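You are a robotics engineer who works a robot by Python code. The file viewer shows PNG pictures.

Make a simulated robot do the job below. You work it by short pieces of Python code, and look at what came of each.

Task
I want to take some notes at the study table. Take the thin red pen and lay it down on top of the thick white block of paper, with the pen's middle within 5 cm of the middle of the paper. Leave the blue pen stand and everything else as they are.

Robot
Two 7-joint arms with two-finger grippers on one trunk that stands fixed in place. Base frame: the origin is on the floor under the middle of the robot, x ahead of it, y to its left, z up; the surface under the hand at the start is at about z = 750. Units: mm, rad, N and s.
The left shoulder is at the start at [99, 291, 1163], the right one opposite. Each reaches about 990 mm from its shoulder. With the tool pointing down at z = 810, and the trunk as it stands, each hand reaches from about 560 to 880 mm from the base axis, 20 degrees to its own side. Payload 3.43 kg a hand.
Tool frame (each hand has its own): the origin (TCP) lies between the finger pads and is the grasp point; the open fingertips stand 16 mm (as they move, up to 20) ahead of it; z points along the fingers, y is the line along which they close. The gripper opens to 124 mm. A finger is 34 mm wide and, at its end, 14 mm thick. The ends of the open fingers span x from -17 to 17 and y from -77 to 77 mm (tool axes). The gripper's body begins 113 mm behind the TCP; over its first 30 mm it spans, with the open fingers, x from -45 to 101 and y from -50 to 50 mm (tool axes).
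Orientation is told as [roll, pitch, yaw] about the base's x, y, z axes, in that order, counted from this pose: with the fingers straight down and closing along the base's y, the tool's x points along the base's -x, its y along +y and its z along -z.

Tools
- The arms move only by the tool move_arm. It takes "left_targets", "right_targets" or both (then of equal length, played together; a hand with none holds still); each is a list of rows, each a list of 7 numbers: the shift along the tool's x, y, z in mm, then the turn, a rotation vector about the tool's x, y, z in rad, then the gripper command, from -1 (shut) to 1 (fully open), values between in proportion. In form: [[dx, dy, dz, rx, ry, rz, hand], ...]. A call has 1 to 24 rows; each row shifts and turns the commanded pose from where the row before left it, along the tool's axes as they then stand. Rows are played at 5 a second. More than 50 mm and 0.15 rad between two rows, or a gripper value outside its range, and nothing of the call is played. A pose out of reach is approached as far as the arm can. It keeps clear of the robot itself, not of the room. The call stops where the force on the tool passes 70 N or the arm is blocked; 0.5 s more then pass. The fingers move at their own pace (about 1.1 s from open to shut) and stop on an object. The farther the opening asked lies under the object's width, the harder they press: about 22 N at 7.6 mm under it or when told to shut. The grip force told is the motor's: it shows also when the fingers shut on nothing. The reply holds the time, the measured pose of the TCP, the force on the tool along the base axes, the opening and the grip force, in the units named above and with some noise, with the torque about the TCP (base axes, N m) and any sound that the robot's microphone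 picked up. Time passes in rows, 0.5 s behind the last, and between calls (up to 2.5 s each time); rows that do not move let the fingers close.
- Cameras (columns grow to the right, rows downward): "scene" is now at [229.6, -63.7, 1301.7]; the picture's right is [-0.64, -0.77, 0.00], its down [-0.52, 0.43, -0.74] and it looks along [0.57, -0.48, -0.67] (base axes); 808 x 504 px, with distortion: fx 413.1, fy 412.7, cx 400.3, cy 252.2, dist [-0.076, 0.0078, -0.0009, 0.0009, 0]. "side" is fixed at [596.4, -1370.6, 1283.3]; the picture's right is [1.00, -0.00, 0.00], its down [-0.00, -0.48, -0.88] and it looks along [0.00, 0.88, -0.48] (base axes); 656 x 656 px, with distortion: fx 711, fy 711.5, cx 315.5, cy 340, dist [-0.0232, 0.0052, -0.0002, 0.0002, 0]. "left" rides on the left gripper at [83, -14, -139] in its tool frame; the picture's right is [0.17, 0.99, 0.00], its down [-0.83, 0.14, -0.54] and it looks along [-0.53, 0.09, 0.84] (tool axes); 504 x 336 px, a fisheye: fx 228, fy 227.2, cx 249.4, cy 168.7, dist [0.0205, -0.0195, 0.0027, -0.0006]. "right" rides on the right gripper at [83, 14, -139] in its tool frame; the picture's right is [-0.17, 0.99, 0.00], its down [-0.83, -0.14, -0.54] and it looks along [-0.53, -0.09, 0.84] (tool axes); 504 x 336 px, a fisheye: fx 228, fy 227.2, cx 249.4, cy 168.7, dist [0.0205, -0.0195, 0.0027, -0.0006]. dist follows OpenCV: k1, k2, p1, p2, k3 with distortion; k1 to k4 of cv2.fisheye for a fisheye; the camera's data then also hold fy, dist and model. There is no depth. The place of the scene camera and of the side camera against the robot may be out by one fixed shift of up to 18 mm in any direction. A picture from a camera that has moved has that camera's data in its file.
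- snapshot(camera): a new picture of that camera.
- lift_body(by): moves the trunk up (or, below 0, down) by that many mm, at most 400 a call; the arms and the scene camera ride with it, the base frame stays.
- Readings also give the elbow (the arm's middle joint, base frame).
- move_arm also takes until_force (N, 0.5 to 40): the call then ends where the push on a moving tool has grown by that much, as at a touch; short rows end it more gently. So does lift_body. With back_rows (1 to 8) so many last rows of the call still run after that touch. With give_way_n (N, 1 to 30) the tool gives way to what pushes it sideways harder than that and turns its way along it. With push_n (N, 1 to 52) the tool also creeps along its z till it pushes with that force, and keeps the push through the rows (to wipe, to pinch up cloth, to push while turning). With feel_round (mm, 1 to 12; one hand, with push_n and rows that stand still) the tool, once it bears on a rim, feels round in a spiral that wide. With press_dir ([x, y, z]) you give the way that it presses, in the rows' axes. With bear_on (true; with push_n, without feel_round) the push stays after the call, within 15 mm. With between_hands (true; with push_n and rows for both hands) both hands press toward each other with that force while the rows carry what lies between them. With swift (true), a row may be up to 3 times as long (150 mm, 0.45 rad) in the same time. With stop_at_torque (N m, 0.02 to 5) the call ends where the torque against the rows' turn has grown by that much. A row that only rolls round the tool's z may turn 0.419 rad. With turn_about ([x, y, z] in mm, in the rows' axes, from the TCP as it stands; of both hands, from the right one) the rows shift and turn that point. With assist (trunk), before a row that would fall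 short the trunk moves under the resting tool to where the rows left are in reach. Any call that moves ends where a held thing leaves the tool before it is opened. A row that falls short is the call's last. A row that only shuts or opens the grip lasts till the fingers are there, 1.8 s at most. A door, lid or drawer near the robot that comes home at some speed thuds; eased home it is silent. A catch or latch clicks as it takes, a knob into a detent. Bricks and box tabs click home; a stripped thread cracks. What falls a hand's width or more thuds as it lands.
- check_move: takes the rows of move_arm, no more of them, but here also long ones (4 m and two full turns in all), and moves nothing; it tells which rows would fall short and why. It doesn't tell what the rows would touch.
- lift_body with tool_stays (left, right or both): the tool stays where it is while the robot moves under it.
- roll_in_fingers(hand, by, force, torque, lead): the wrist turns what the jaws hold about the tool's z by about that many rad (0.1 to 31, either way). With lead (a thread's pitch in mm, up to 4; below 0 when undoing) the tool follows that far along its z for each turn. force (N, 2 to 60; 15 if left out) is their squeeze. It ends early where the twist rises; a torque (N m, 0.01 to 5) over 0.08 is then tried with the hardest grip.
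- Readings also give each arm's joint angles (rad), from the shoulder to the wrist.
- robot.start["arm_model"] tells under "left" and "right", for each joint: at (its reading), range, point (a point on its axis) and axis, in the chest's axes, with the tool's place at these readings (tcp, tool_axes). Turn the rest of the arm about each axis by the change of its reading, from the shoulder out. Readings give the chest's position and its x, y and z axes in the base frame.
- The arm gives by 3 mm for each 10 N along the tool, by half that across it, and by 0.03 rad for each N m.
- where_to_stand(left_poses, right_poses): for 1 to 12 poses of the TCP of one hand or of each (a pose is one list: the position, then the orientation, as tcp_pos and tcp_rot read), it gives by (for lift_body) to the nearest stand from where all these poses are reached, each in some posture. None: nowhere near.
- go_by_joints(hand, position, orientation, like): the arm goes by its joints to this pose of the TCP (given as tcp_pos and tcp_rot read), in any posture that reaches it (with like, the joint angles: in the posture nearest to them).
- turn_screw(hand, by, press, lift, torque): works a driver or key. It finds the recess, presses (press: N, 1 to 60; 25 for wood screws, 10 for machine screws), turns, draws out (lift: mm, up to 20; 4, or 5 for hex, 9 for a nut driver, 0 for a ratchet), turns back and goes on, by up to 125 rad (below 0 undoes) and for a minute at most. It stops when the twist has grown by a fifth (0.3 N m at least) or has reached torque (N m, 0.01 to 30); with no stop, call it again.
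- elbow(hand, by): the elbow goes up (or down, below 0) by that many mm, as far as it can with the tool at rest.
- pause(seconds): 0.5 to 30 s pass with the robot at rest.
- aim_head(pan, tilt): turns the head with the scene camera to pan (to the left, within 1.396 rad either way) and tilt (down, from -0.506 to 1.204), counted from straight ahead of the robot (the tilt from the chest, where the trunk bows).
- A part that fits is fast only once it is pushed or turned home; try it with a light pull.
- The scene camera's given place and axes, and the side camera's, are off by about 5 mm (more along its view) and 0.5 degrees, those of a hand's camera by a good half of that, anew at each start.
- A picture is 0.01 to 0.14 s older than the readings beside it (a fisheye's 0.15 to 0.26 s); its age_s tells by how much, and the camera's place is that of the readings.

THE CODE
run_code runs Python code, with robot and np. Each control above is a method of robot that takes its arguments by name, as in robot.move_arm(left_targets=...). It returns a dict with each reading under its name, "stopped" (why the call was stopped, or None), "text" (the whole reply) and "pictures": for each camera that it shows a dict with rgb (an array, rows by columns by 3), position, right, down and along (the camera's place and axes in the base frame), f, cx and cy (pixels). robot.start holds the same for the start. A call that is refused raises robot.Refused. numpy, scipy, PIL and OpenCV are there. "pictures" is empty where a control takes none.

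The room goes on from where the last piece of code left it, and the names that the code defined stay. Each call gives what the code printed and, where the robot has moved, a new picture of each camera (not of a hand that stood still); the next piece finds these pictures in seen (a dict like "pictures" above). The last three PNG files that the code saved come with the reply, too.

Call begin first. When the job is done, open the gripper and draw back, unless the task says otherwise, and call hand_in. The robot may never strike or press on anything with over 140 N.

Request:
begin()

```text
The code runs in /workdir/runs/start0.
t: 0.0
left_tcp_pos: [428.9, -73.5, 1116.2]
left_tcp_rot: [0.0, -0.001, -0.001]
left_contact_force: [-0.6, 0.5, -0.4]
left_wrist_torque: [0.0, 0.03, 0.03]
left_grip_width: 123.9
left_grasp_force: 0.2
left_joint angles: [2.932, -0.122, -1.569, 1.571, -1.461, 0.745, -2.976]
left_elbow: [377.6, 211.8, 1422.9]
right_tcp_pos: [377.5, -566.2, 1075.7]
right_tcp_rot: [0.0, 0.0, 0.0]
right_contact_force: [-0.7, 0.3, 0.4]
right_wrist_torque: [0.02, 0.0, 0.04]
right_grip_width: 123.8
right_grasp_force: 0.1
right_joint angles: [0.787, 2.21, -0.002, 2.04, -1.431, 0.648, 2.028]
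right_elbow: [90.5, -599.1, 1394.1]
trunk travel left (down, up): [-314.0, 277.0]
chest position: [82.9, 0.4, 1174.4]
chest axes: [[0.8193, 0.0, -0.5733], [0.0, 1.0, 0.0], [0.5733, 0.0, 0.8193]]
head pan, tilt: [-0.696, 0.737]
at 0 s; pictures: scene, right, left, side
```

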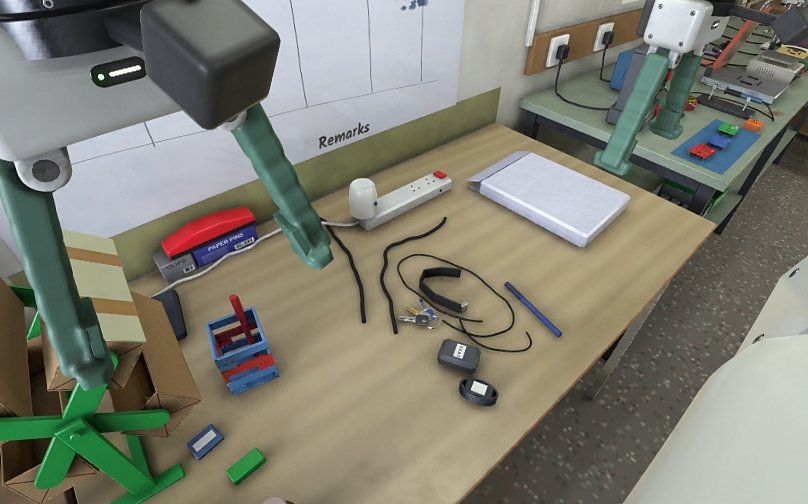

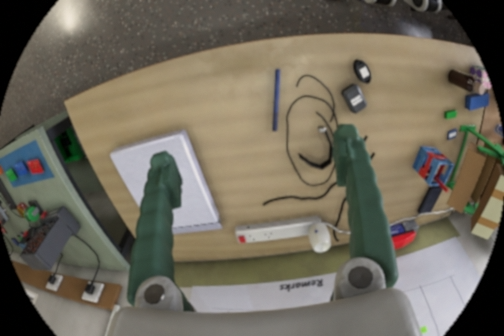

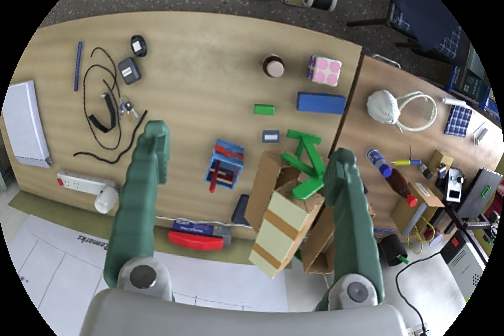

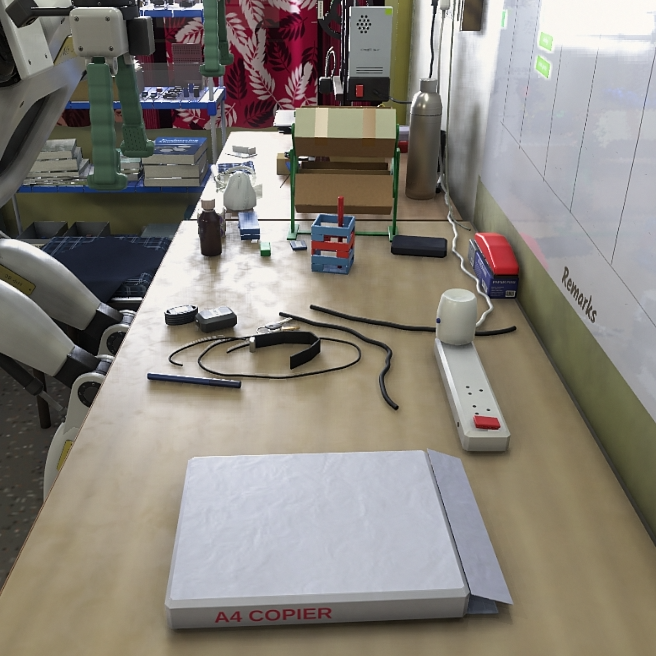

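```python
import cv2
from PIL import Image
from scipy.spatial.transform import Rotation as Rot
S=robot.start
print(S.keys())
for k,v in S['pictures'].items():
    print(k,{a:b for a,b in v.items() if a!='rgb'})
print(S['arm_model'])
def crop(p,box,sc,name):
    im=Image.fromarray(p['rgb']).crop(box)
    im=im.resize((im.width*sc,im.height*sc),Image.BICUBIC); im.save(name)
P=S['pictures']
crop(P['scene'],(170,270,320,420),6,'a.png')
crop(P['side'],(280,170,400,290),7,'b.png')
crop(P['left'],(180,110,290,220),8,'c.png')
```

```text
dict_keys(['stopped', 'text', 't', 'left_tcp_pos', 'left_tcp_rot', 'left_contact_force', 'left_wrist_torque', 'left_grip_width', 'left_grasp_force', 'left_joint angles', 'left_elbow', 'right_tcp_pos', 'right_tcp_rot', 'right_contact_force', 'right_wrist_torque', 'right_grip_width', 'right_grasp_force', 'right_joint angles', 'right_elbow', 'trunk travel left (down, up)', 'chest position', 'chest axes', 'head pan, tilt', 'pictures', 'arm_model'])
scene {'position': array([ 229.6,  -63.7, 1301.7]), 'right': array([-0.6418, -0.7669,  0.    ]), 'down': array([-0.5155,  0.4314, -0.7404]), 'along': array([ 0.5678, -0.4752, -0.6722]), 'f': 413.1, 'cx': 400.3, 'cy': 252.2, 'fy': 412.7, 'dist': array([-0.076 ,  0.0078, -0.0009,  0.0009,  0.    ]), 'model': 'radial', 'age_s': 0.028}
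right {'position': array([ 294.5, -551.6, 1215.3]), 'right': array([1.637e-01, 9.865e-01, 7.000e-04]), 'down': array([ 0.8306, -0.1382,  0.5395]), 'along': array([ 0.5323, -0.0877, -0.842 ]), 'f': 228.0, 'cx': 249.4, 'cy': 168.7, 'fy': 227.2, 'dist': array([ 0.0205, -0.0195,  0.0027, -0.0006]), 'model': 'fisheye', 'age_s': 0.205}
left {'position': array([ 344.5,  -87.3, 1256. ]), 'right': array([-0.1648,  0.9864,  0.0012]), 'down': array([0.8299, 0.138 , 0.5405]), 'along': array([ 0.533 ,  0.09  , -0.8413]), 'f': 228.0, 'cx': 249.4, 'cy': 168.7, 'fy': 227.2, 'dist': array([ 0.0205, -0.0195,  0.0027, -0.0006]), 'model': 'fisheye', 'age_s': 0.221}
side {'position': array([  596.4, -1370.6,  1283.3]), 'right': array([ 1.e+00, -2.e-04,  0.e+00]), 'down': array([-1.000e-04, -4.803e-01, -8.771e-01]), 'along': array([ 1.000e-04,  8.771e-01, -4.803e-01]), 'f': 711.0, 'cx': 315.5, 'cy': 340.0, 'fy': 711.5, 'dist': array([-0.0232,  0.0052, -0.0002,  0.0002,  0.    ]), 'model': 'radial', 'age_s': 0.116}
{'left': {'at': [2.93285, -0.12217, -1.56835, 1.57062, -1.45997, 0.74473, -2.97526], 'range': [[-1.15192, 2.96706], [-0.40143, 2.56563], [-2.56563, 2.56563], [0.03491, 2.51327], [-1.46608, 1.46608], [-2.00713, 2.00713], [-3.00197, 3.00197]], 'point': [[20.0, 216.0, 0.0], [20.0, 291.0, 0.0], [43.7, 276.9, 112.1], [98.2, 212.2, 369.8], [97.3, -64.6, 368.4], [175.1, -73.6, 350.8], [206.6, -73.6, 305.7]], 'axis': [[0.0, -1.0, 0.0], [-0.9783, 0.0, 0.2072], [-0.2056, 0.1219, -0.971], [0.9782, -0.0024, -0.2075], [-0.2056, 0.1217, -0.971], [0.1356, 0.9862, 0.0949], [-0.5732, 0.0, 0.8194]], 'slides': [False, False, False, False, False, False, False], 'tcp': [315.5, -73.6, 150.1], 'tool_axes': [[-0.8194, -0.0001, -0.5732], [-0.0001, 1.0, 0.0], [0.5732, 0.0, -0.8194]]}, 'right': {'at': [0.78697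, 2.21028, -0.00087, 2.04081, -1.43187, 0.64717, 2.02877], 'range': [[-1.15192, 2.96706], [-0.40143, 2.56563], [-2.56563, 2.56563], [0.03491, 2.51327], [-1.46608, 1.46608], [-2.00713, 2.00713], [-3.00197, 3.00197]], 'point': [[20.0, -216.1, 0.0], [20.0, -291.0, 0.0], [-28.8, -383.6, 48.6], [-120.0, -599.8, 184.8], [104.0, -522.9, 328.2], [158.3, -566.4, 288.0], [189.8, -566.4, 243.0]], 'axis': [[0.0, -1.0, 0.0], [-0.7059, 0.0, -0.7083], [-0.4227, -0.8024, 0.4213], [-0.5677, 0.5968, 0.5671], [-0.0569, -0.7156, 0.6962], [0.7348, 0.4421, 0.5144], [0.5735, 0.0001, -0.8192]], 'slides': [False, False, False, False, False, False, False], 'tcp': [298.8, -566.3, 87.3], 'tool_axes': [[-0.8192, 0.0, -0.5735], [0.0, 1.0, 0.0001], [0.5735, 0.0001, -0.8192]]}}
at 0 s; pictures: a.png, b.png, c.png
```

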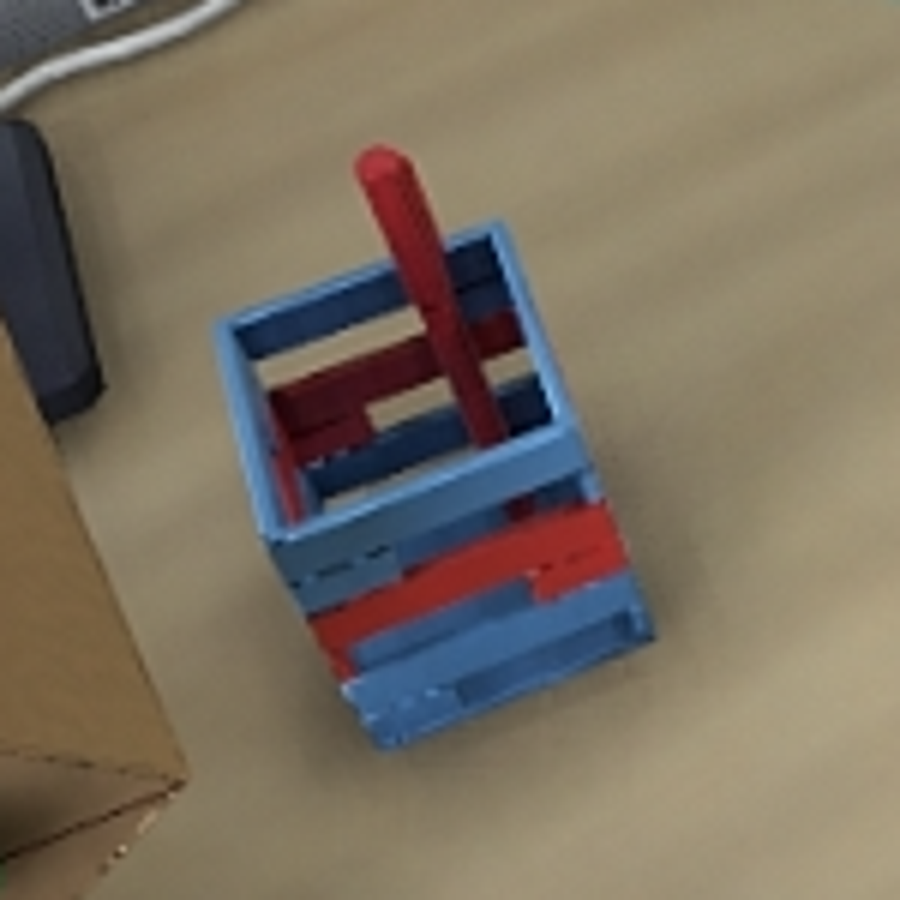

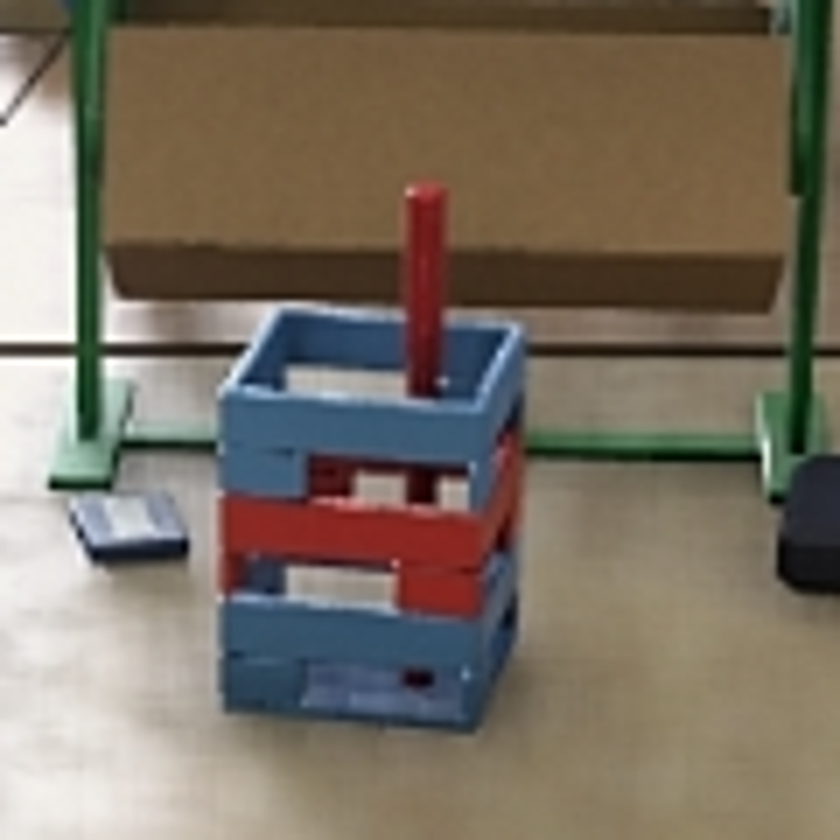

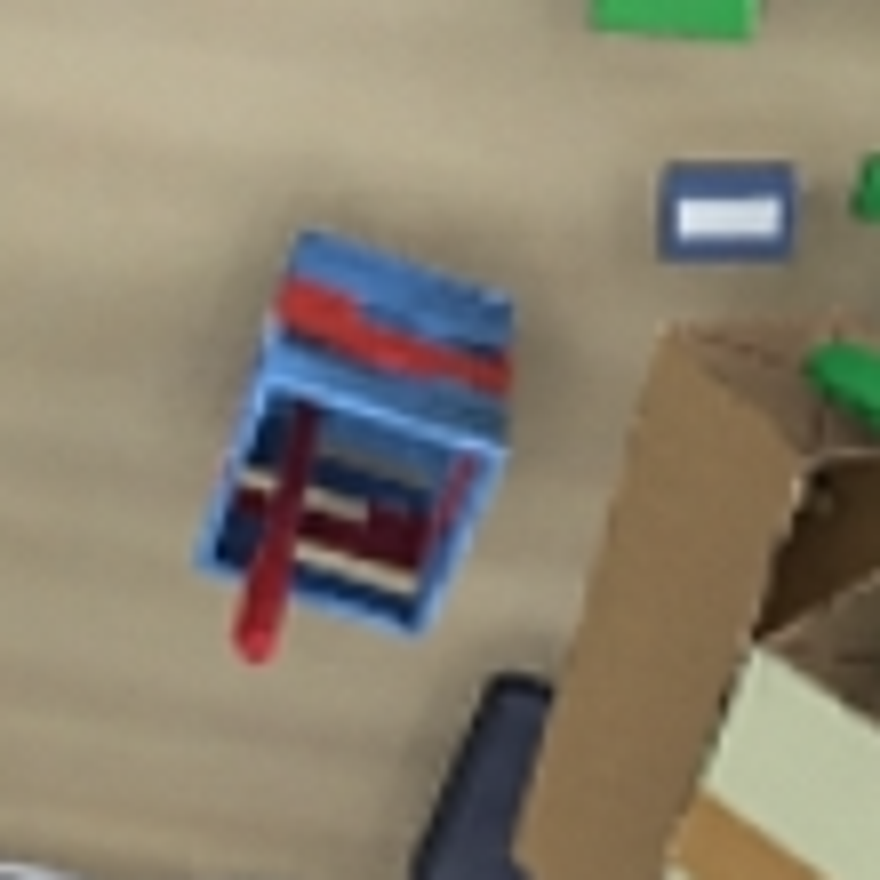

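```python
def Kof(p): return np.array([[p['f'],0,p['cx']],[0,p['fy'],p['cy']],[0,0,1.]])
def Rcam(p): return np.stack([p['right'],p['down'],p['along']],1)
def ray(p,uv):
    a=np.array([[uv]],float)
    if p['model']=='fisheye': n=cv2.fisheye.undistortPoints(a,Kof(p),np.array(p['dist'],float))[0,0]
    else: n=cv2.undistortPoints(a,Kof(p),np.array(p['dist'],float))[0,0]
    d=Rcam(p)@np.array([n[0],n[1],1.]); return np.array(p['position'],float),d/np.linalg.norm(d)
def proj(p,X):
    X=np.atleast_2d(np.array(X,float)); c=(X-p['position'])@Rcam(p)
    if p['model']=='fisheye': return cv2.fisheye.projectPoints(c[:,None,:],np.zeros(3),np.zeros(3),Kof(p),np.array(p['dist'],float))[0][:,0]
    return cv2.projectPoints(c,np.zeros(3),np.zeros(3),Kof(p),np.array(p['dist'],float))[0][:,0]
def tri(obs):
    A=np.zeros((3,3));b=np.zeros(3);rs=[ray(p,uv) for p,uv in obs]
    for o,d in rs:
        M=np.eye(3)-np.outer(d,d);A+=M;b+=M@o
    X=np.linalg.solve(A,b)
    return X.round(1),[round(float(np.linalg.norm(np.cross(X-o,d))),1) for o,d in rs]
def onz(p,uv,z):
    o,d=ray(p,uv); return (o+d*(z-o[2])/d[2]).round(1)
def un(box,sc,uv): return (box[0]+(uv[0]+.5)/sc-.5, box[1]+(uv[1]+.5)/sc-.5)
sc=lambda uv:(P['scene'],un((170,270),6,uv)); sd=lambda uv:(P['side'],un((280,170),7,uv)); lf=lambda uv:(P['left'],un((180,110),8,uv))
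print('pen top',tri([sc((381,165)),sd((426,192)),lf((255,642))]))
print('rim -x -y',tri([sc((572,425)),sd((222,393)),lf((262,372))]))
print('rim +x -y',tri([sc((500,221)),sd((487,412)),lf((196,566))]))
print('rim +x +y',tri([sc((215,322)),sd((524,322)),lf((423,636))]))
print('rim -x +y',tri([sc((272,543)),sd((280,308)),lf((507,445))]))
print('base -x -y',tri([sc((655,640)),sd((222,711)),lf((300,232))]))
print('pen bottom',onz(*sd((418,682)),755))
crop(P['scene'],(455,135,645,260),5,'a.png')
crop(P['right'],(100,115,240,245),6,'b.png')
crop(P['side'],(150,430,530,650),3,'c.png')
```

```text
pen top (array([ 641.7, -120.3,  894.2]), [5.8, 1.0, 5.5])
rim -x -y (array([ 590.4, -129.4,  844.1]), [6.5, 2.6, 5.2])
rim +x -y (array([ 658.1, -143.2,  843. ]), [6.0, 1.4, 5.3])
rim +x +y (array([670.7, -76.6, 844.7]), [6.1, 1.4, 5.6])
rim -x +y (array([604.2, -63.1, 843.9]), [6.8, 1.2, 6.7])
base -x -y (array([ 590.9, -129.9,  754.4]), [5.7, 3.1, 4.4])
pen bottom [ 641.8 -116.6  755. ]
at 0 s; pictures: a.png, b.png, c.png
```

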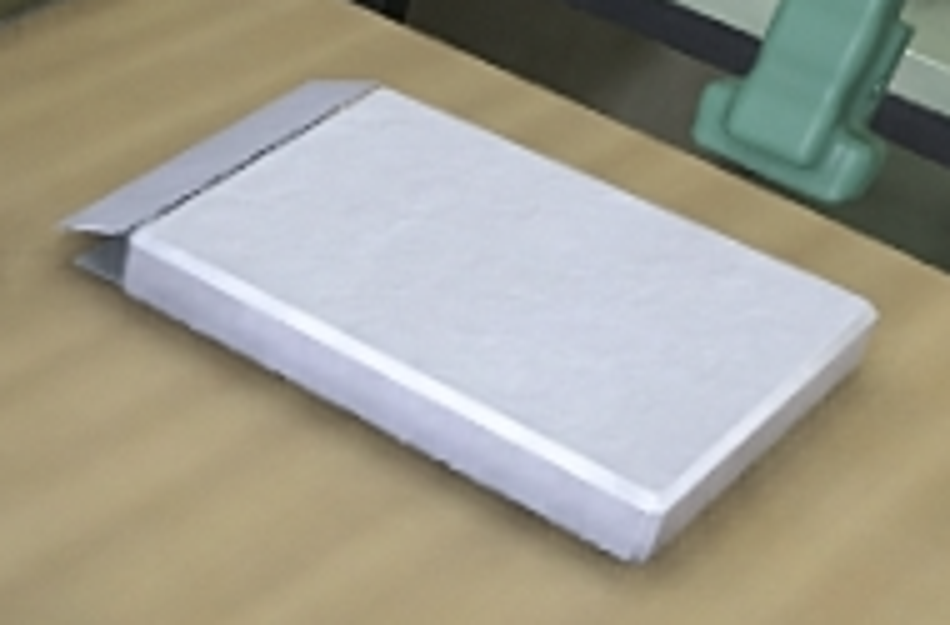

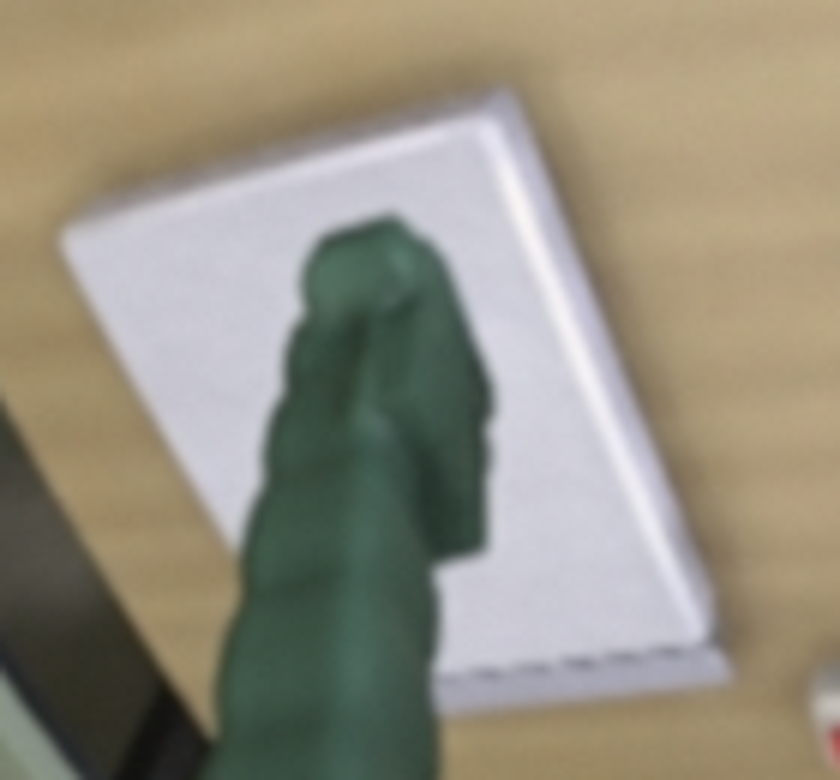

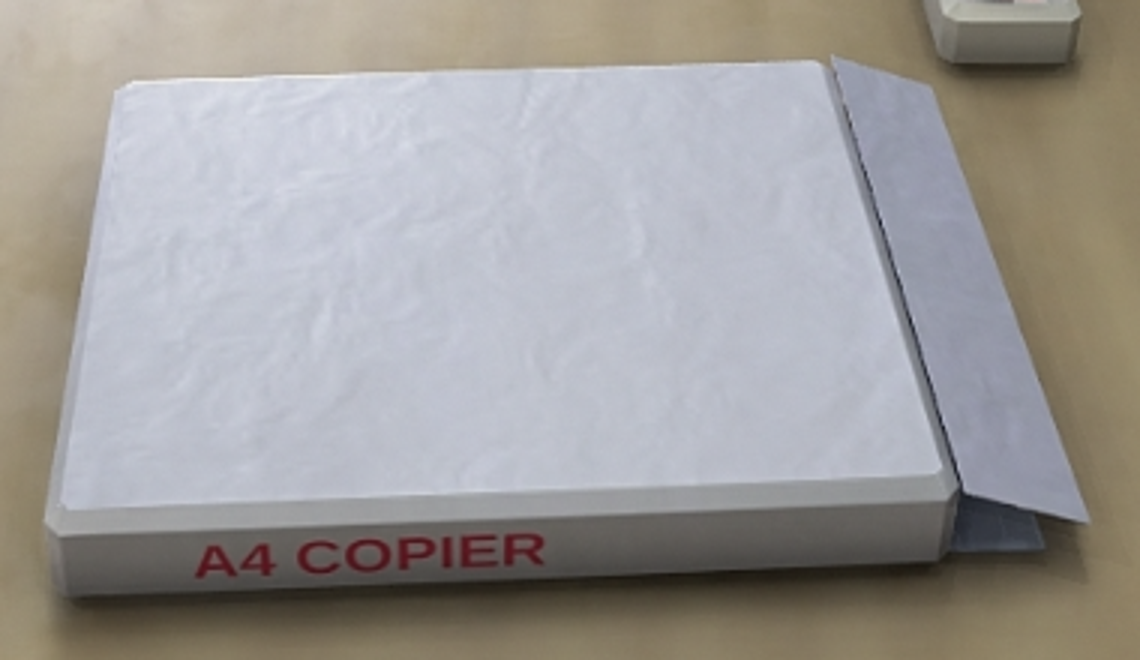

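```python
sc2=lambda uv:(P['scene'],un((455,135),5,uv)); rt2=lambda uv:(P['right'],un((100,115),6,uv)); sd2=lambda uv:(P['side'],un((150,430),3,uv))
c1=tri([sc2((655,490)),rt2((478,128)),sd2((130,84))]);print('-x +y',c1)
c2=tri([sc2((860,305)),rt2((74,246)),sd2((63,508))]);print('-x -y',c2)
c3=tri([sc2((148,229)),rt2((692,632)),sd2((818,63))]);print('+x +y',c3)
c4=tri([sc2((384,90)),sd2((940,472))]);print('+x -y',c4)
print((c1[0]+c2[0]+c3[0]+c4[0])/4)
print('bottom',tri([sc2((637,562)),rt2((507,92))]))
crop(P['scene'],(0,200,230,504),3,'a.png')
crop(P['side'],(180,60,460,290),4,'b.png')
crop(P['left'],(200,40,380,290),4,'c.png')
```

```text
-x +y (array([ 462.7, -734.3,  789. ]), [8.7, 6.5, 5.1])
-x -y (array([ 475.2, -929.7,  785.3]), [8.5, 6.5, 7.4])
+x +y (array([ 718.3, -720.7,  787.6]), [8.6, 7.5, 3.2])
+x -y (array([ 731.6, -922. ,  789.7]), [4.5, 4.5])
[ 596.95  -826.675  787.9  ]
bottom (array([ 456.7, -720. ,  772.1]), [2.9, 2.9])
at 0 s; pictures: a.png, b.png, c.png
```

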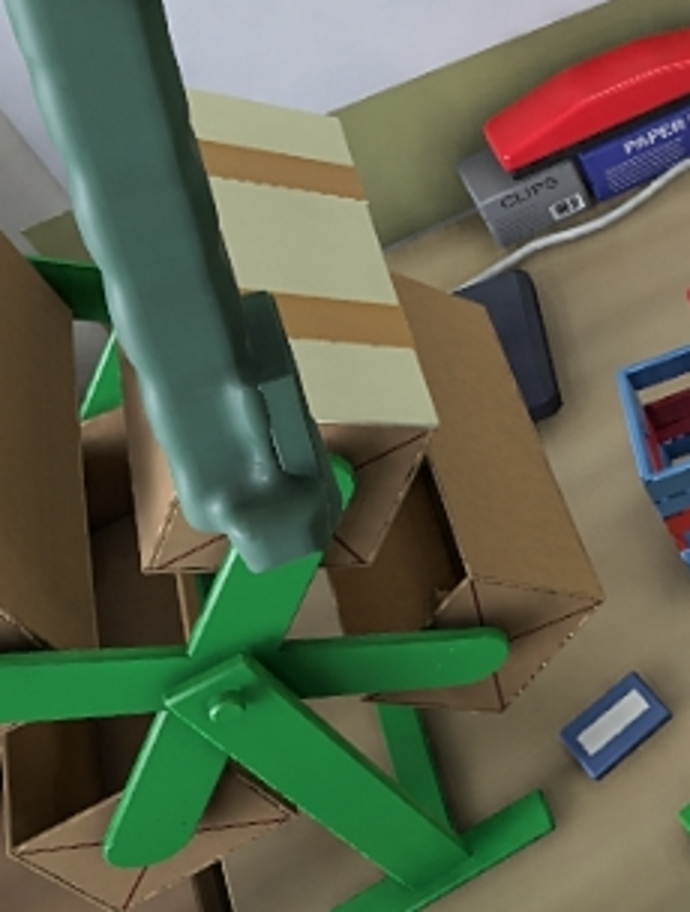

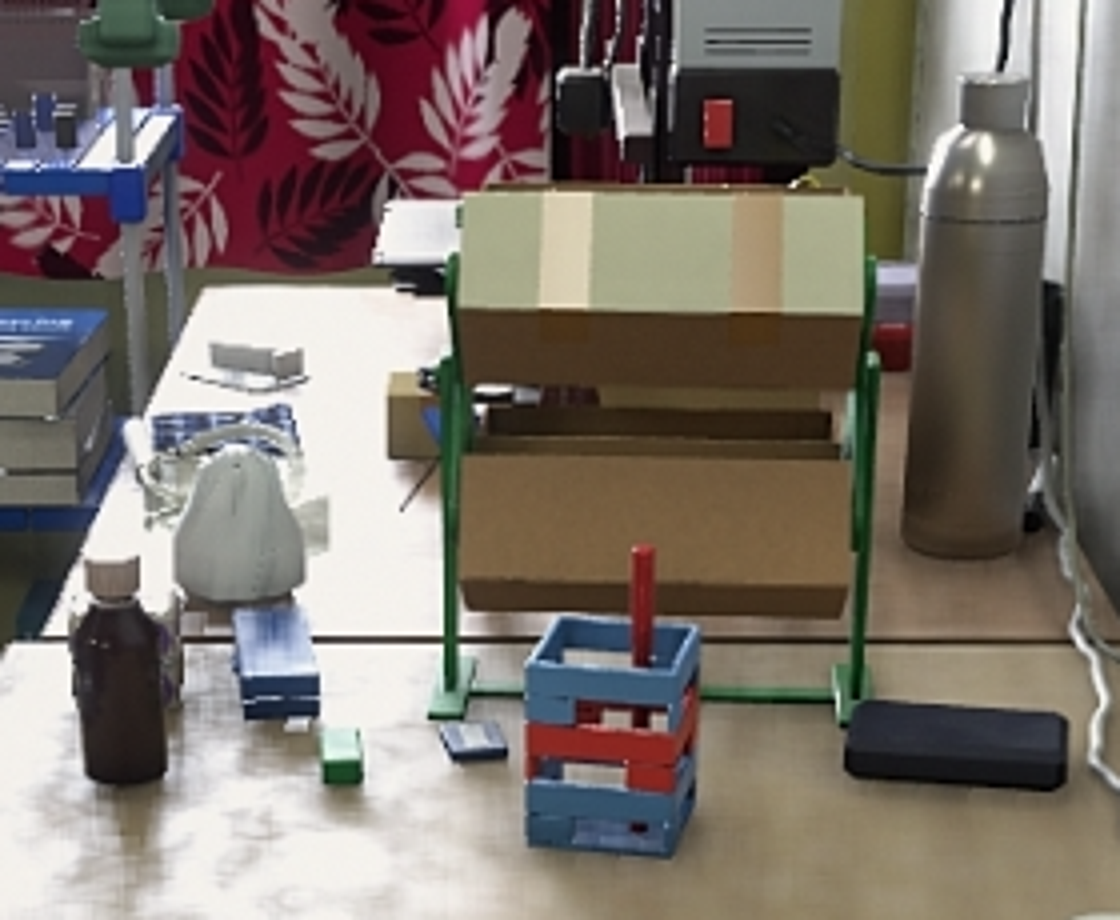

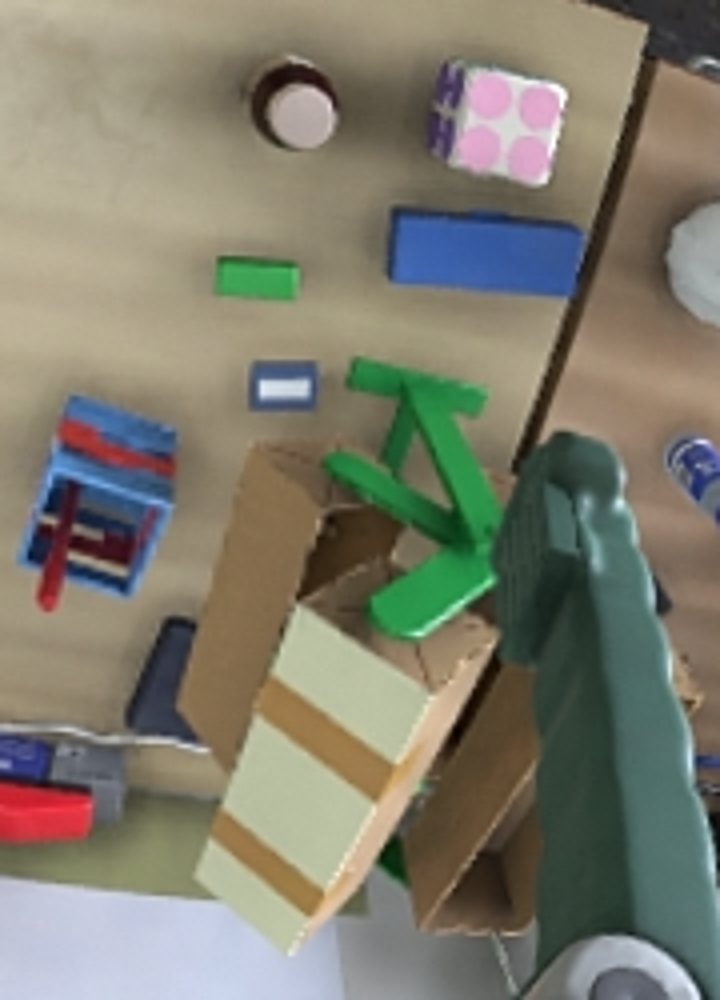

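```python
sc3=lambda uv:(P['scene'],un((0,200),3,uv)); sd3=lambda uv:(P['side'],un((180,60),4,uv)); lf3=lambda uv:(P['left'],un((200,40),4,uv))
print('top box -x -y',tri([sc3((437,427)),sd3((460,310)),lf3((298,603))]))
print('top box +x -y',tri([sc3((341,118)),sd3((864,318)),lf3((194,878))]))
print('top box -x +y',tri([sd3((463,194)),lf3((432,692))]))
print('low box -x -y',tri([sc3((603,600)),sd3((461,578)),lf3((250,444))]))
print('low box -x +y',tri([sc3((470,579)),sd3((463,455)),lf3((322,510))]))
print('bottle',tri([sd3((112,562)),lf3((302,115))]))
print('wall', onz(P['side'],(600,433),752), onz(P['side'],(520,300),752))
print('edge', onz(P['side'],(50,495),752), onz(P['side'],(180,225),752))
print(onz(P['scene'],(714,223),752),onz(P['scene'],(497,122),752))
print('plug',tri([(P['scene'],(361,184)),(P['side'],(458,294))]))
```

```text
top box -x -y (array([557.3, -16.7, 977.9]), [5.0, 1.3, 4.8])
top box +x -y (array([747. , -27.2, 977.5]), [5.7, 2.3, 4.9])
top box -x +y (array([ 557.4,   35.3, 1019.2]), [0.9, 0.9])
low box -x -y (array([556.8, -29.3, 851.9]), [5.0, 1.4, 4.6])
low box -x +y (array([557.6,   2.4, 903.6]), [4.3, 1.3, 4.0])
bottle (array([387.9, -35.4, 860.6]), [0.1, 0.1])
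wall [ 954.9 -644.3  752. ] [ 951.8 -255.9  752. ]
edge [ 300.  -760.4  752. ] [296.9 128.9 752. ]
[  315.4 -1055.9   752. ] [  961.  -1064.5   752. ]
plug (array([ 803.2, -446.4,  855.5]), [4.0, 4.0])
at 0 s; pictures: none, as the robot has not moved
```

```python
R0=np.diag([-1.,1,-1])
def Rof(rpy): return Rot.from_euler('xyz',rpy).as_matrix()@R0
def rpyof(R): return Rot.from_matrix(R@R0.T).as_euler('xyz')
AM=S['arm_model']
def fk(hand,q,st,full=False):
    m=AM[hand]; T=np.eye(4); pts=[]
    for i in range(7):
        p=np.array(m['point'][i]);a=np.array(m['axis'][i]);a=a/np.linalg.norm(a)
        pts.append(T[:3,:3]@p+T[:3,3])
        R=Rot.from_rotvec(a*(q[i]-m['at'][i])).as_matrix()
        Ti=np.eye(4);Ti[:3,:3]=R;Ti[:3,3]=p-R@p;T=T@Ti
    C=np.array(st['chest axes']).T;c=np.array(st['chest position'])
    pos=C@(T[:3,:3]@np.array(m['tcp'])+T[:3,3])+c
    R=C@T[:3,:3]@np.array(m['tool_axes']).T
    if full: return pos,R,np.array([C@p+c for p in pts])
    return pos,R
print(fk('right',S['right_joint angles'],S,True))
def mark(p,box,s,pts,name):
    im=np.array(Image.fromarray(p['rgb']).crop(box).resize(((box[2]-box[0])*s,(box[3]-box[1])*s),Image.BICUBIC))
    if len(pts):
      for uv in proj(p,pts):
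        cv2.circle(im,(int((uv[0]-box[0]+.5)*s),int((uv[1]-box[1]+.5)*s)),3,(255,255,0),-1)
    Image.fromarray(im).save(name)
def fpts(st,h,w=None):
    R=Rof(st[h+'_tcp_rot']);p=np.array(st[h+'_tcp_pos']); w=st[h+'_grip_width'] if w is None else w
    return [p+R@np.array([x,y*w/2,z]) for x in(-17,0,17) for y in(-1,1) for z in(-16,0,16)]
mark(P['scene'],(250,170,360,290),8,fpts(S,'left'),'a.png')
mark(P['side'],(70,100,180,210),8,fpts(S,'right'),'b.png')
mark(P['left'],(110,100,390,230),4,fpts(S,'left'),'c.png')
```

```text
(array([ 377.81063592, -565.89568692, 1074.41312178]), array([[-9.99958130e-01,  1.73529571e-05,  8.45606078e-05],
       [-3.98577475e-05,  9.99998660e-01,  1.65792138e-03],
       [-8.46268025e-05,  1.63978916e-03, -9.99956762e-01]]), array([[  99.286     , -215.7       , 1162.934     ],
       [  99.286     , -290.6       , 1162.934     ],
       [  87.16906085, -383.21928063, 1230.70312982],
       [  90.54311571, -599.48591011, 1394.48859313],
       [ 356.36949961, -522.9138422 , 1383.49133456],
       [ 377.79377633, -566.37736769, 1319.39483327],
       [ 377.7957173 , -566.29178948, 1264.46744916]]))
at 0 s; pictures: a.png, b.png, c.png
```

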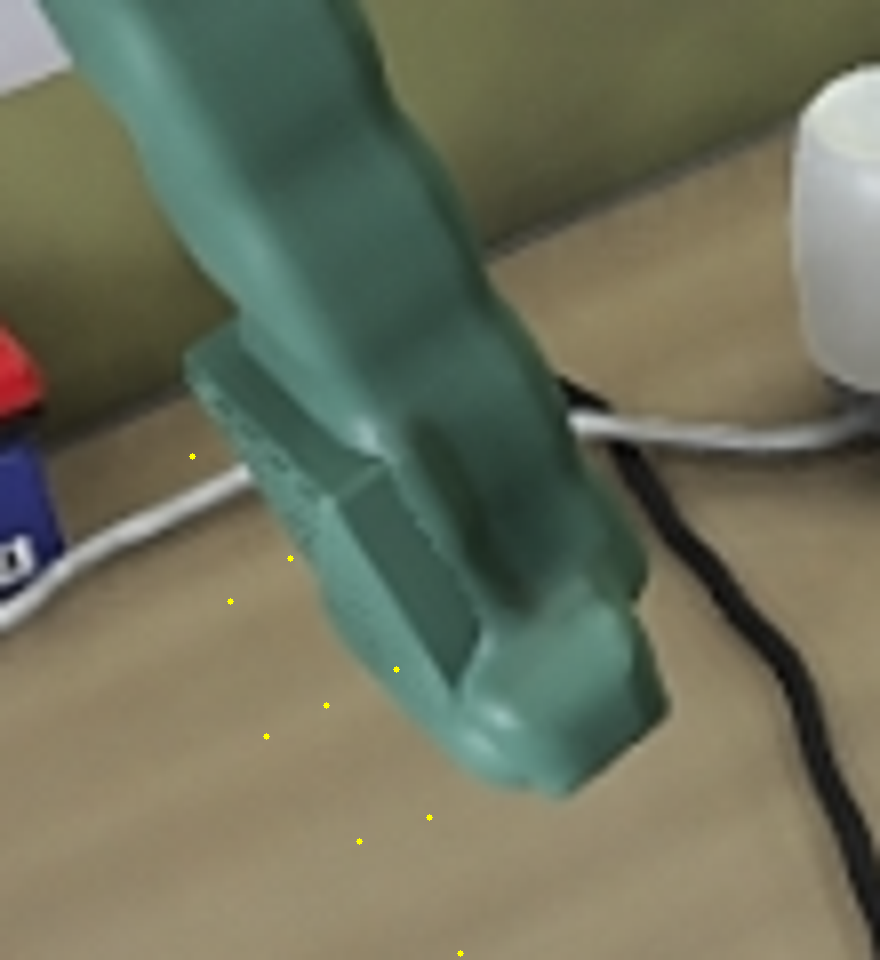

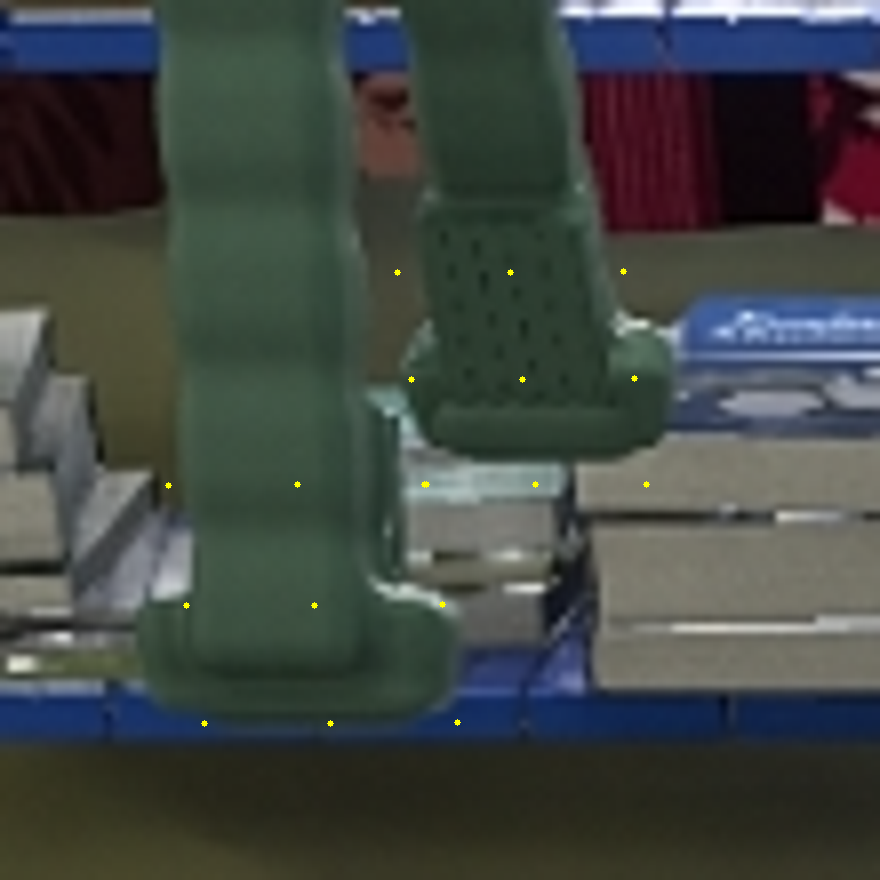

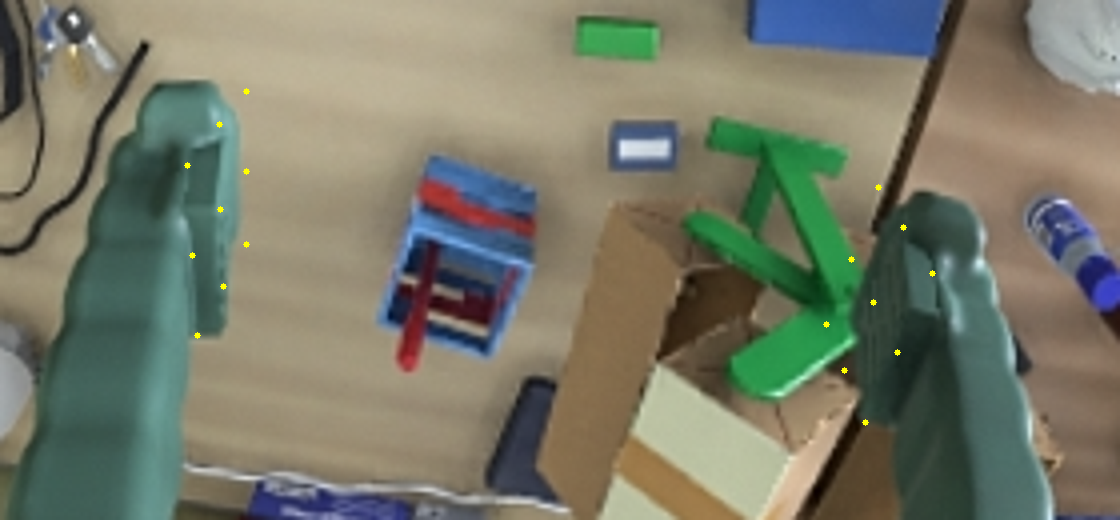

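```python
from scipy.optimize import least_squares
def Rgr(yaw,a,camup):
    # tool z: tilted by a from straight down toward heading yaw; closing axis level
    z=np.array([np.sin(a)*np.cos(yaw),np.sin(a)*np.sin(yaw),-np.cos(a)])
    y=np.array([-np.sin(yaw),np.cos(yaw),0.])*(-1 if camup else 1)
    return np.stack([np.cross(y,z),y,z],1)
rng=np.random.default_rng(0)
def ik(hand,pos,R,st,q0,w=0.0,qref=None):
    lo,hi=np.array(AM[hand]['range']).T
    qref=q0 if qref is None else qref
    def f(q):
        p,Rq=fk(hand,q,st)
        return np.r_[(p-pos)/100,Rot.from_matrix(Rq@R.T).as_rotvec()*2,w*(q-qref)]
    r=least_squares(f,np.clip(q0,lo+.031,hi-.031),bounds=(lo+.03,hi-.03),max_nfev=60)
    return r.x,np.linalg.norm(r.fun[:6])
def sols(hand,pos,R,st,n=8):
    lo,hi=np.array(AM[hand]['range']).T; out=[]
    for i in range(n):
        q,e=ik(hand,np.array(pos,float),R,st,rng.uniform(lo,hi))
        if e<.01: out.append((min((q-lo).min(),(hi-q).min()),q))
    out.sort(key=lambda t:-t[0]); return out
D=np.radians
pen=np.array([642,-120,875.])
for camup in(0,1):
  for yaw in(20,45,70):
    for a in(70,85):
        R=Rgr(D(yaw),D(a),camup)
        s=sols('right',pen,R,S)
        w=robot.where_to_stand(right_poses=[list(pen)+list(rpyof(R))])
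        print(camup,yaw,a,len(s),w.get('text') if isinstance(w,dict) else w)
        for m,q in s[:2]: print('     ',round(m,2),q.round(2),fk('right',q,S,True)[2][3].round())
```

```text
0 20 70 4 by: 0.0
      0.33 [ 1.57  0.77 -1.65  2.19  0.58 -1.02  0.9 ] [ 344. -534.  990.]
      0.32 [ 0.64  0.09 -0.3   2.19 -0.14 -0.96  0.19] [ 141. -316.  780.]
0 20 85 3 by: 0.0
      0.42 [ 1.15  0.68 -1.35  2.09  0.82 -0.61  0.46] [ 269. -508.  893.]
      0.41 [ 0.95  0.61 -1.07  2.1   0.65 -0.57  0.38] [ 225. -489.  857.]
0 45 70 3 by: 0.0
      0.46 [ 0.87  0.45 -0.23  2.05 -0.87 -0.5   0.86] [ 220. -451.  833.]
      0.45 [ 0.99  0.68 -0.52  2.07 -0.59 -0.44  0.97] [ 238. -520.  885.]
0 45 85 5 by: 0.0
      0.53 [ 0.75  0.53 -0.35  1.99 -0.45 -0.18  0.64] [ 177. -474.  832.]
      0.52 [ 0.79  0.61 -0.46  1.99 -0.34 -0.17  0.69] [ 186. -499.  850.]
0 70 70 3 by: 0.0
      0.72 [ 1.47  0.89 -1.05  1.79 -0.53  0.21  1.01] [ 310. -571. 1001.]
      0.72 [ 1.58  0.92 -1.23  1.8  -0.42  0.23  1.06] [ 317. -578. 1025.]
0 70 85 5 by: 0.0
      0.81 [ 1.33  0.87 -1.07  1.71 -0.25  0.43  0.93] [ 289. -567.  971.]
      0.72 [ 1.07  0.66 -0.51  1.67 -0.74  0.34  0.7 ] [ 262. -516.  895.]
1 20 70 2 by: 0.0
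      0.33 [ 1.6   0.76 -1.68  2.18  0.59 -1.02 -2.23] [ 348. -534.  995.]
      0.32 [ 0.98  0.59 -0.88  2.19  0.26 -0.97 -2.57] [ 239. -484.  859.]
1 20 85 0 by: 0.0
1 45 70 4 by: 0.0
      0.44 [ 1.53  0.95 -1.36  2.08 -0.08 -0.39 -1.96] [ 301. -586. 1018.]
      0.23 [-0.89  2.33  0.77  2.07  0.45 -0.42 -1.74] [ 382. -554. 1159.]
1 45 85 5 by: 0.0
      0.53 [ 1.57  0.93 -1.68  1.99  0.46 -0.18 -2.13] [ 306. -580. 1012.]
      0.52 [ 1.29  0.91 -1.29  1.99  0.25 -0.16 -2.22] [ 268. -577.  966.]
1 70 70 5 by: 0.0
      0.74 [ 1.34  0.82 -0.83  1.78 -0.69  0.18 -2.2 ] [ 301. -557.  969.]
      0.73 [ 1.37  0.84 -0.89  1.78 -0.65  0.19 -2.19] [ 303. -561.  977.]
1 70 85 3 by: 0.0
      0.8 [ 1.7   0.92 -1.67  1.71  0.18  0.43 -2.  ] [ 327. -578. 1040.]
      0.8 [ 1.46  0.91 -1.28  1.71 -0.09  0.44 -2.13] [ 301. -575.  997.]
at 0 s; pictures: scene, side
```

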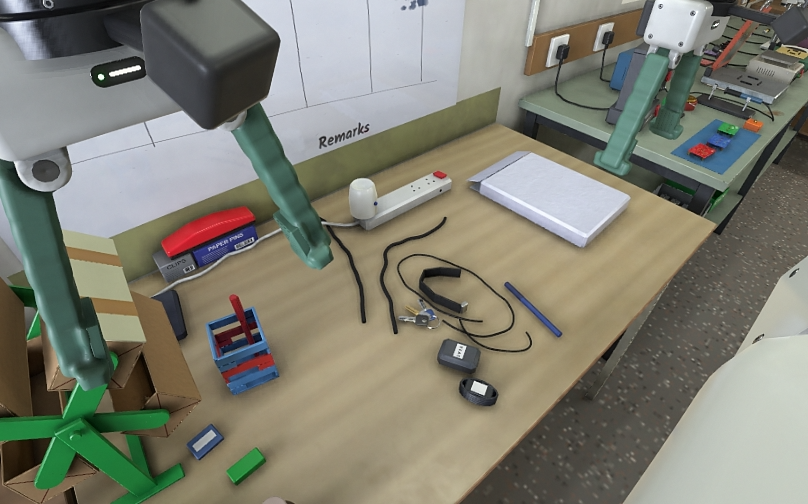

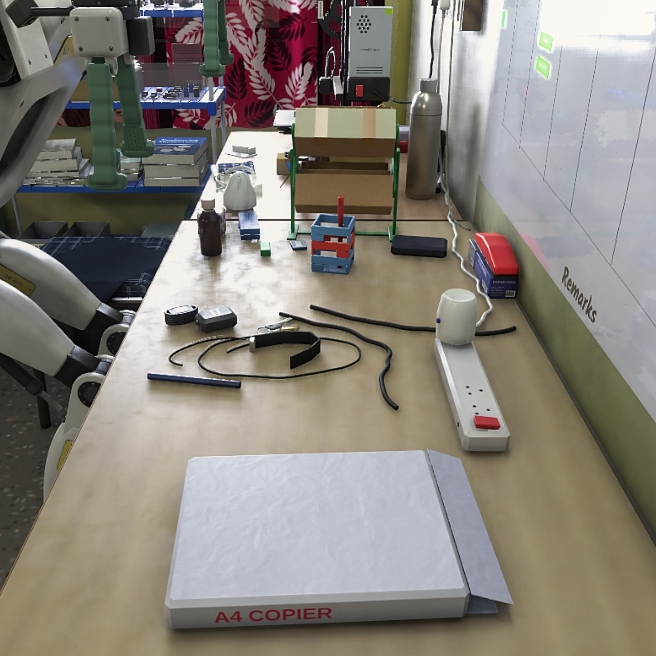

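```python
def Rpl(phi,a):
    # camera-under grasp at tilt a; pen (top->bottom) is cos a z + sin a x ; lay it level at heading phi
    p=np.array([np.cos(phi),np.sin(phi),0]);dn=np.array([0,0,-1.])
    z=np.cos(a)*p+np.sin(a)*dn; x=np.sin(a)*p-np.cos(a)*dn
    return np.stack([x,np.cross(z,x),z],1)
ctr=np.array([597,-827,803.])
for a in(75,85):
  for phi in(-90,-47,-20,0,30):
    R=Rpl(D(phi),D(a)); pos=ctr-52*np.array([np.cos(D(phi)),np.sin(D(phi)),0])
    s=sols('right',pos,R,S)
    w=robot.where_to_stand(right_poses=[list(pos)+list(rpyof(R))])
    print(a,phi,len(s),w.get('text'))
    for m,q in s[:2]: print('     ',round(m,2),q.round(2),fk('right',q,S,True)[2][3].round())
```

```text
75 -90 8 by: -200.0
      0.43 [2.25 0.37 1.93 0.9  1.04 0.35 1.77] [ 448. -456. 1175.]
      0.26 [-0.8   2.2   0.9   0.81 -1.2   0.18 -0.08] [ 346. -587. 1183.]
75 -47 6 by: -200.0
      0.53 [-0.39  2.03  0.33  1.21 -0.8   0.26 -0.6 ] [ 268. -630. 1236.]
      0.29 [ 2.26  1.27 -1.87  1.1  -1.18 -0.04 -0.9 ] [ 243. -649. 1165.]
75 -20 8 by: -200.0
      0.6 [-0.34  1.96  0.27  1.15 -0.71  0.39 -1.14] [ 244. -643. 1228.]
      0.43 [-0.28  2.14 -0.16  1.21 -0.29  0.5  -0.82] [ 276. -618. 1267.]
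75 0 8 by: -200.0
      0.47 [-0.69  1.9   0.83  0.87 -0.97  0.45 -1.8 ] [ 246. -647. 1182.]
      0.41 [-0.37  2.15 -0.27  1.07 -0.02  0.68 -1.02] [ 286. -617. 1252.]
75 30 5 by: -200.0
      0.41 [-0.74  2.1   0.07  0.61 -0.01  1.07 -1.56] [ 296. -623. 1175.]
      0.41 [-0.74  2.09  0.08  0.61 -0.02  1.07 -1.57] [ 296. -622. 1175.]
85 -90 6 by: -200.0
      0.25 [-0.69  2.32  0.31  0.76 -0.83  0.75  0.15] [ 366. -567. 1204.]
      0.24 [-0.9   2.33  0.79  0.43 -1.22  0.6  -0.27] [ 381. -555. 1157.]
85 -47 6 by: -200.0
      0.42 [-0.58  2.14  0.41  0.92 -0.9   0.58 -0.71] [ 314. -607. 1217.]
      0.39 [-0.53  2.18  0.26  0.96 -0.77  0.63 -0.6 ] [ 318. -602. 1229.]
85 -20 8 by: -200.0
      0.38 [-0.73  2.08  0.72  0.74 -1.09  0.53 -1.43] [ 305. -616. 1187.]
      0.36 [-0.48  2.21 -0.02  0.98 -0.45  0.76 -0.88] [ 316. -601. 1241.]
85 0 7 by: -200.0
      0.33 [ 1.64  0.73  0.35  0.51  1.11 -1.67  1.25] [ 355. -554. 1043.]
      0.25 [-0.82  2.32 -0.75  0.57  1.05  0.72 -0.  ] [ 345. -588. 1174.]
85 30 7 by: -200.0
      0.37 [ 1.65  0.78  0.45  0.45  0.48 -1.64  1.26] [ 340. -572. 1054.]
      0.36 [-0.77  2.2  -0.08  0.57  0.02  1.1  -1.45] [ 327. -602. 1175.]
at 0 s; pictures: scene, side
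```

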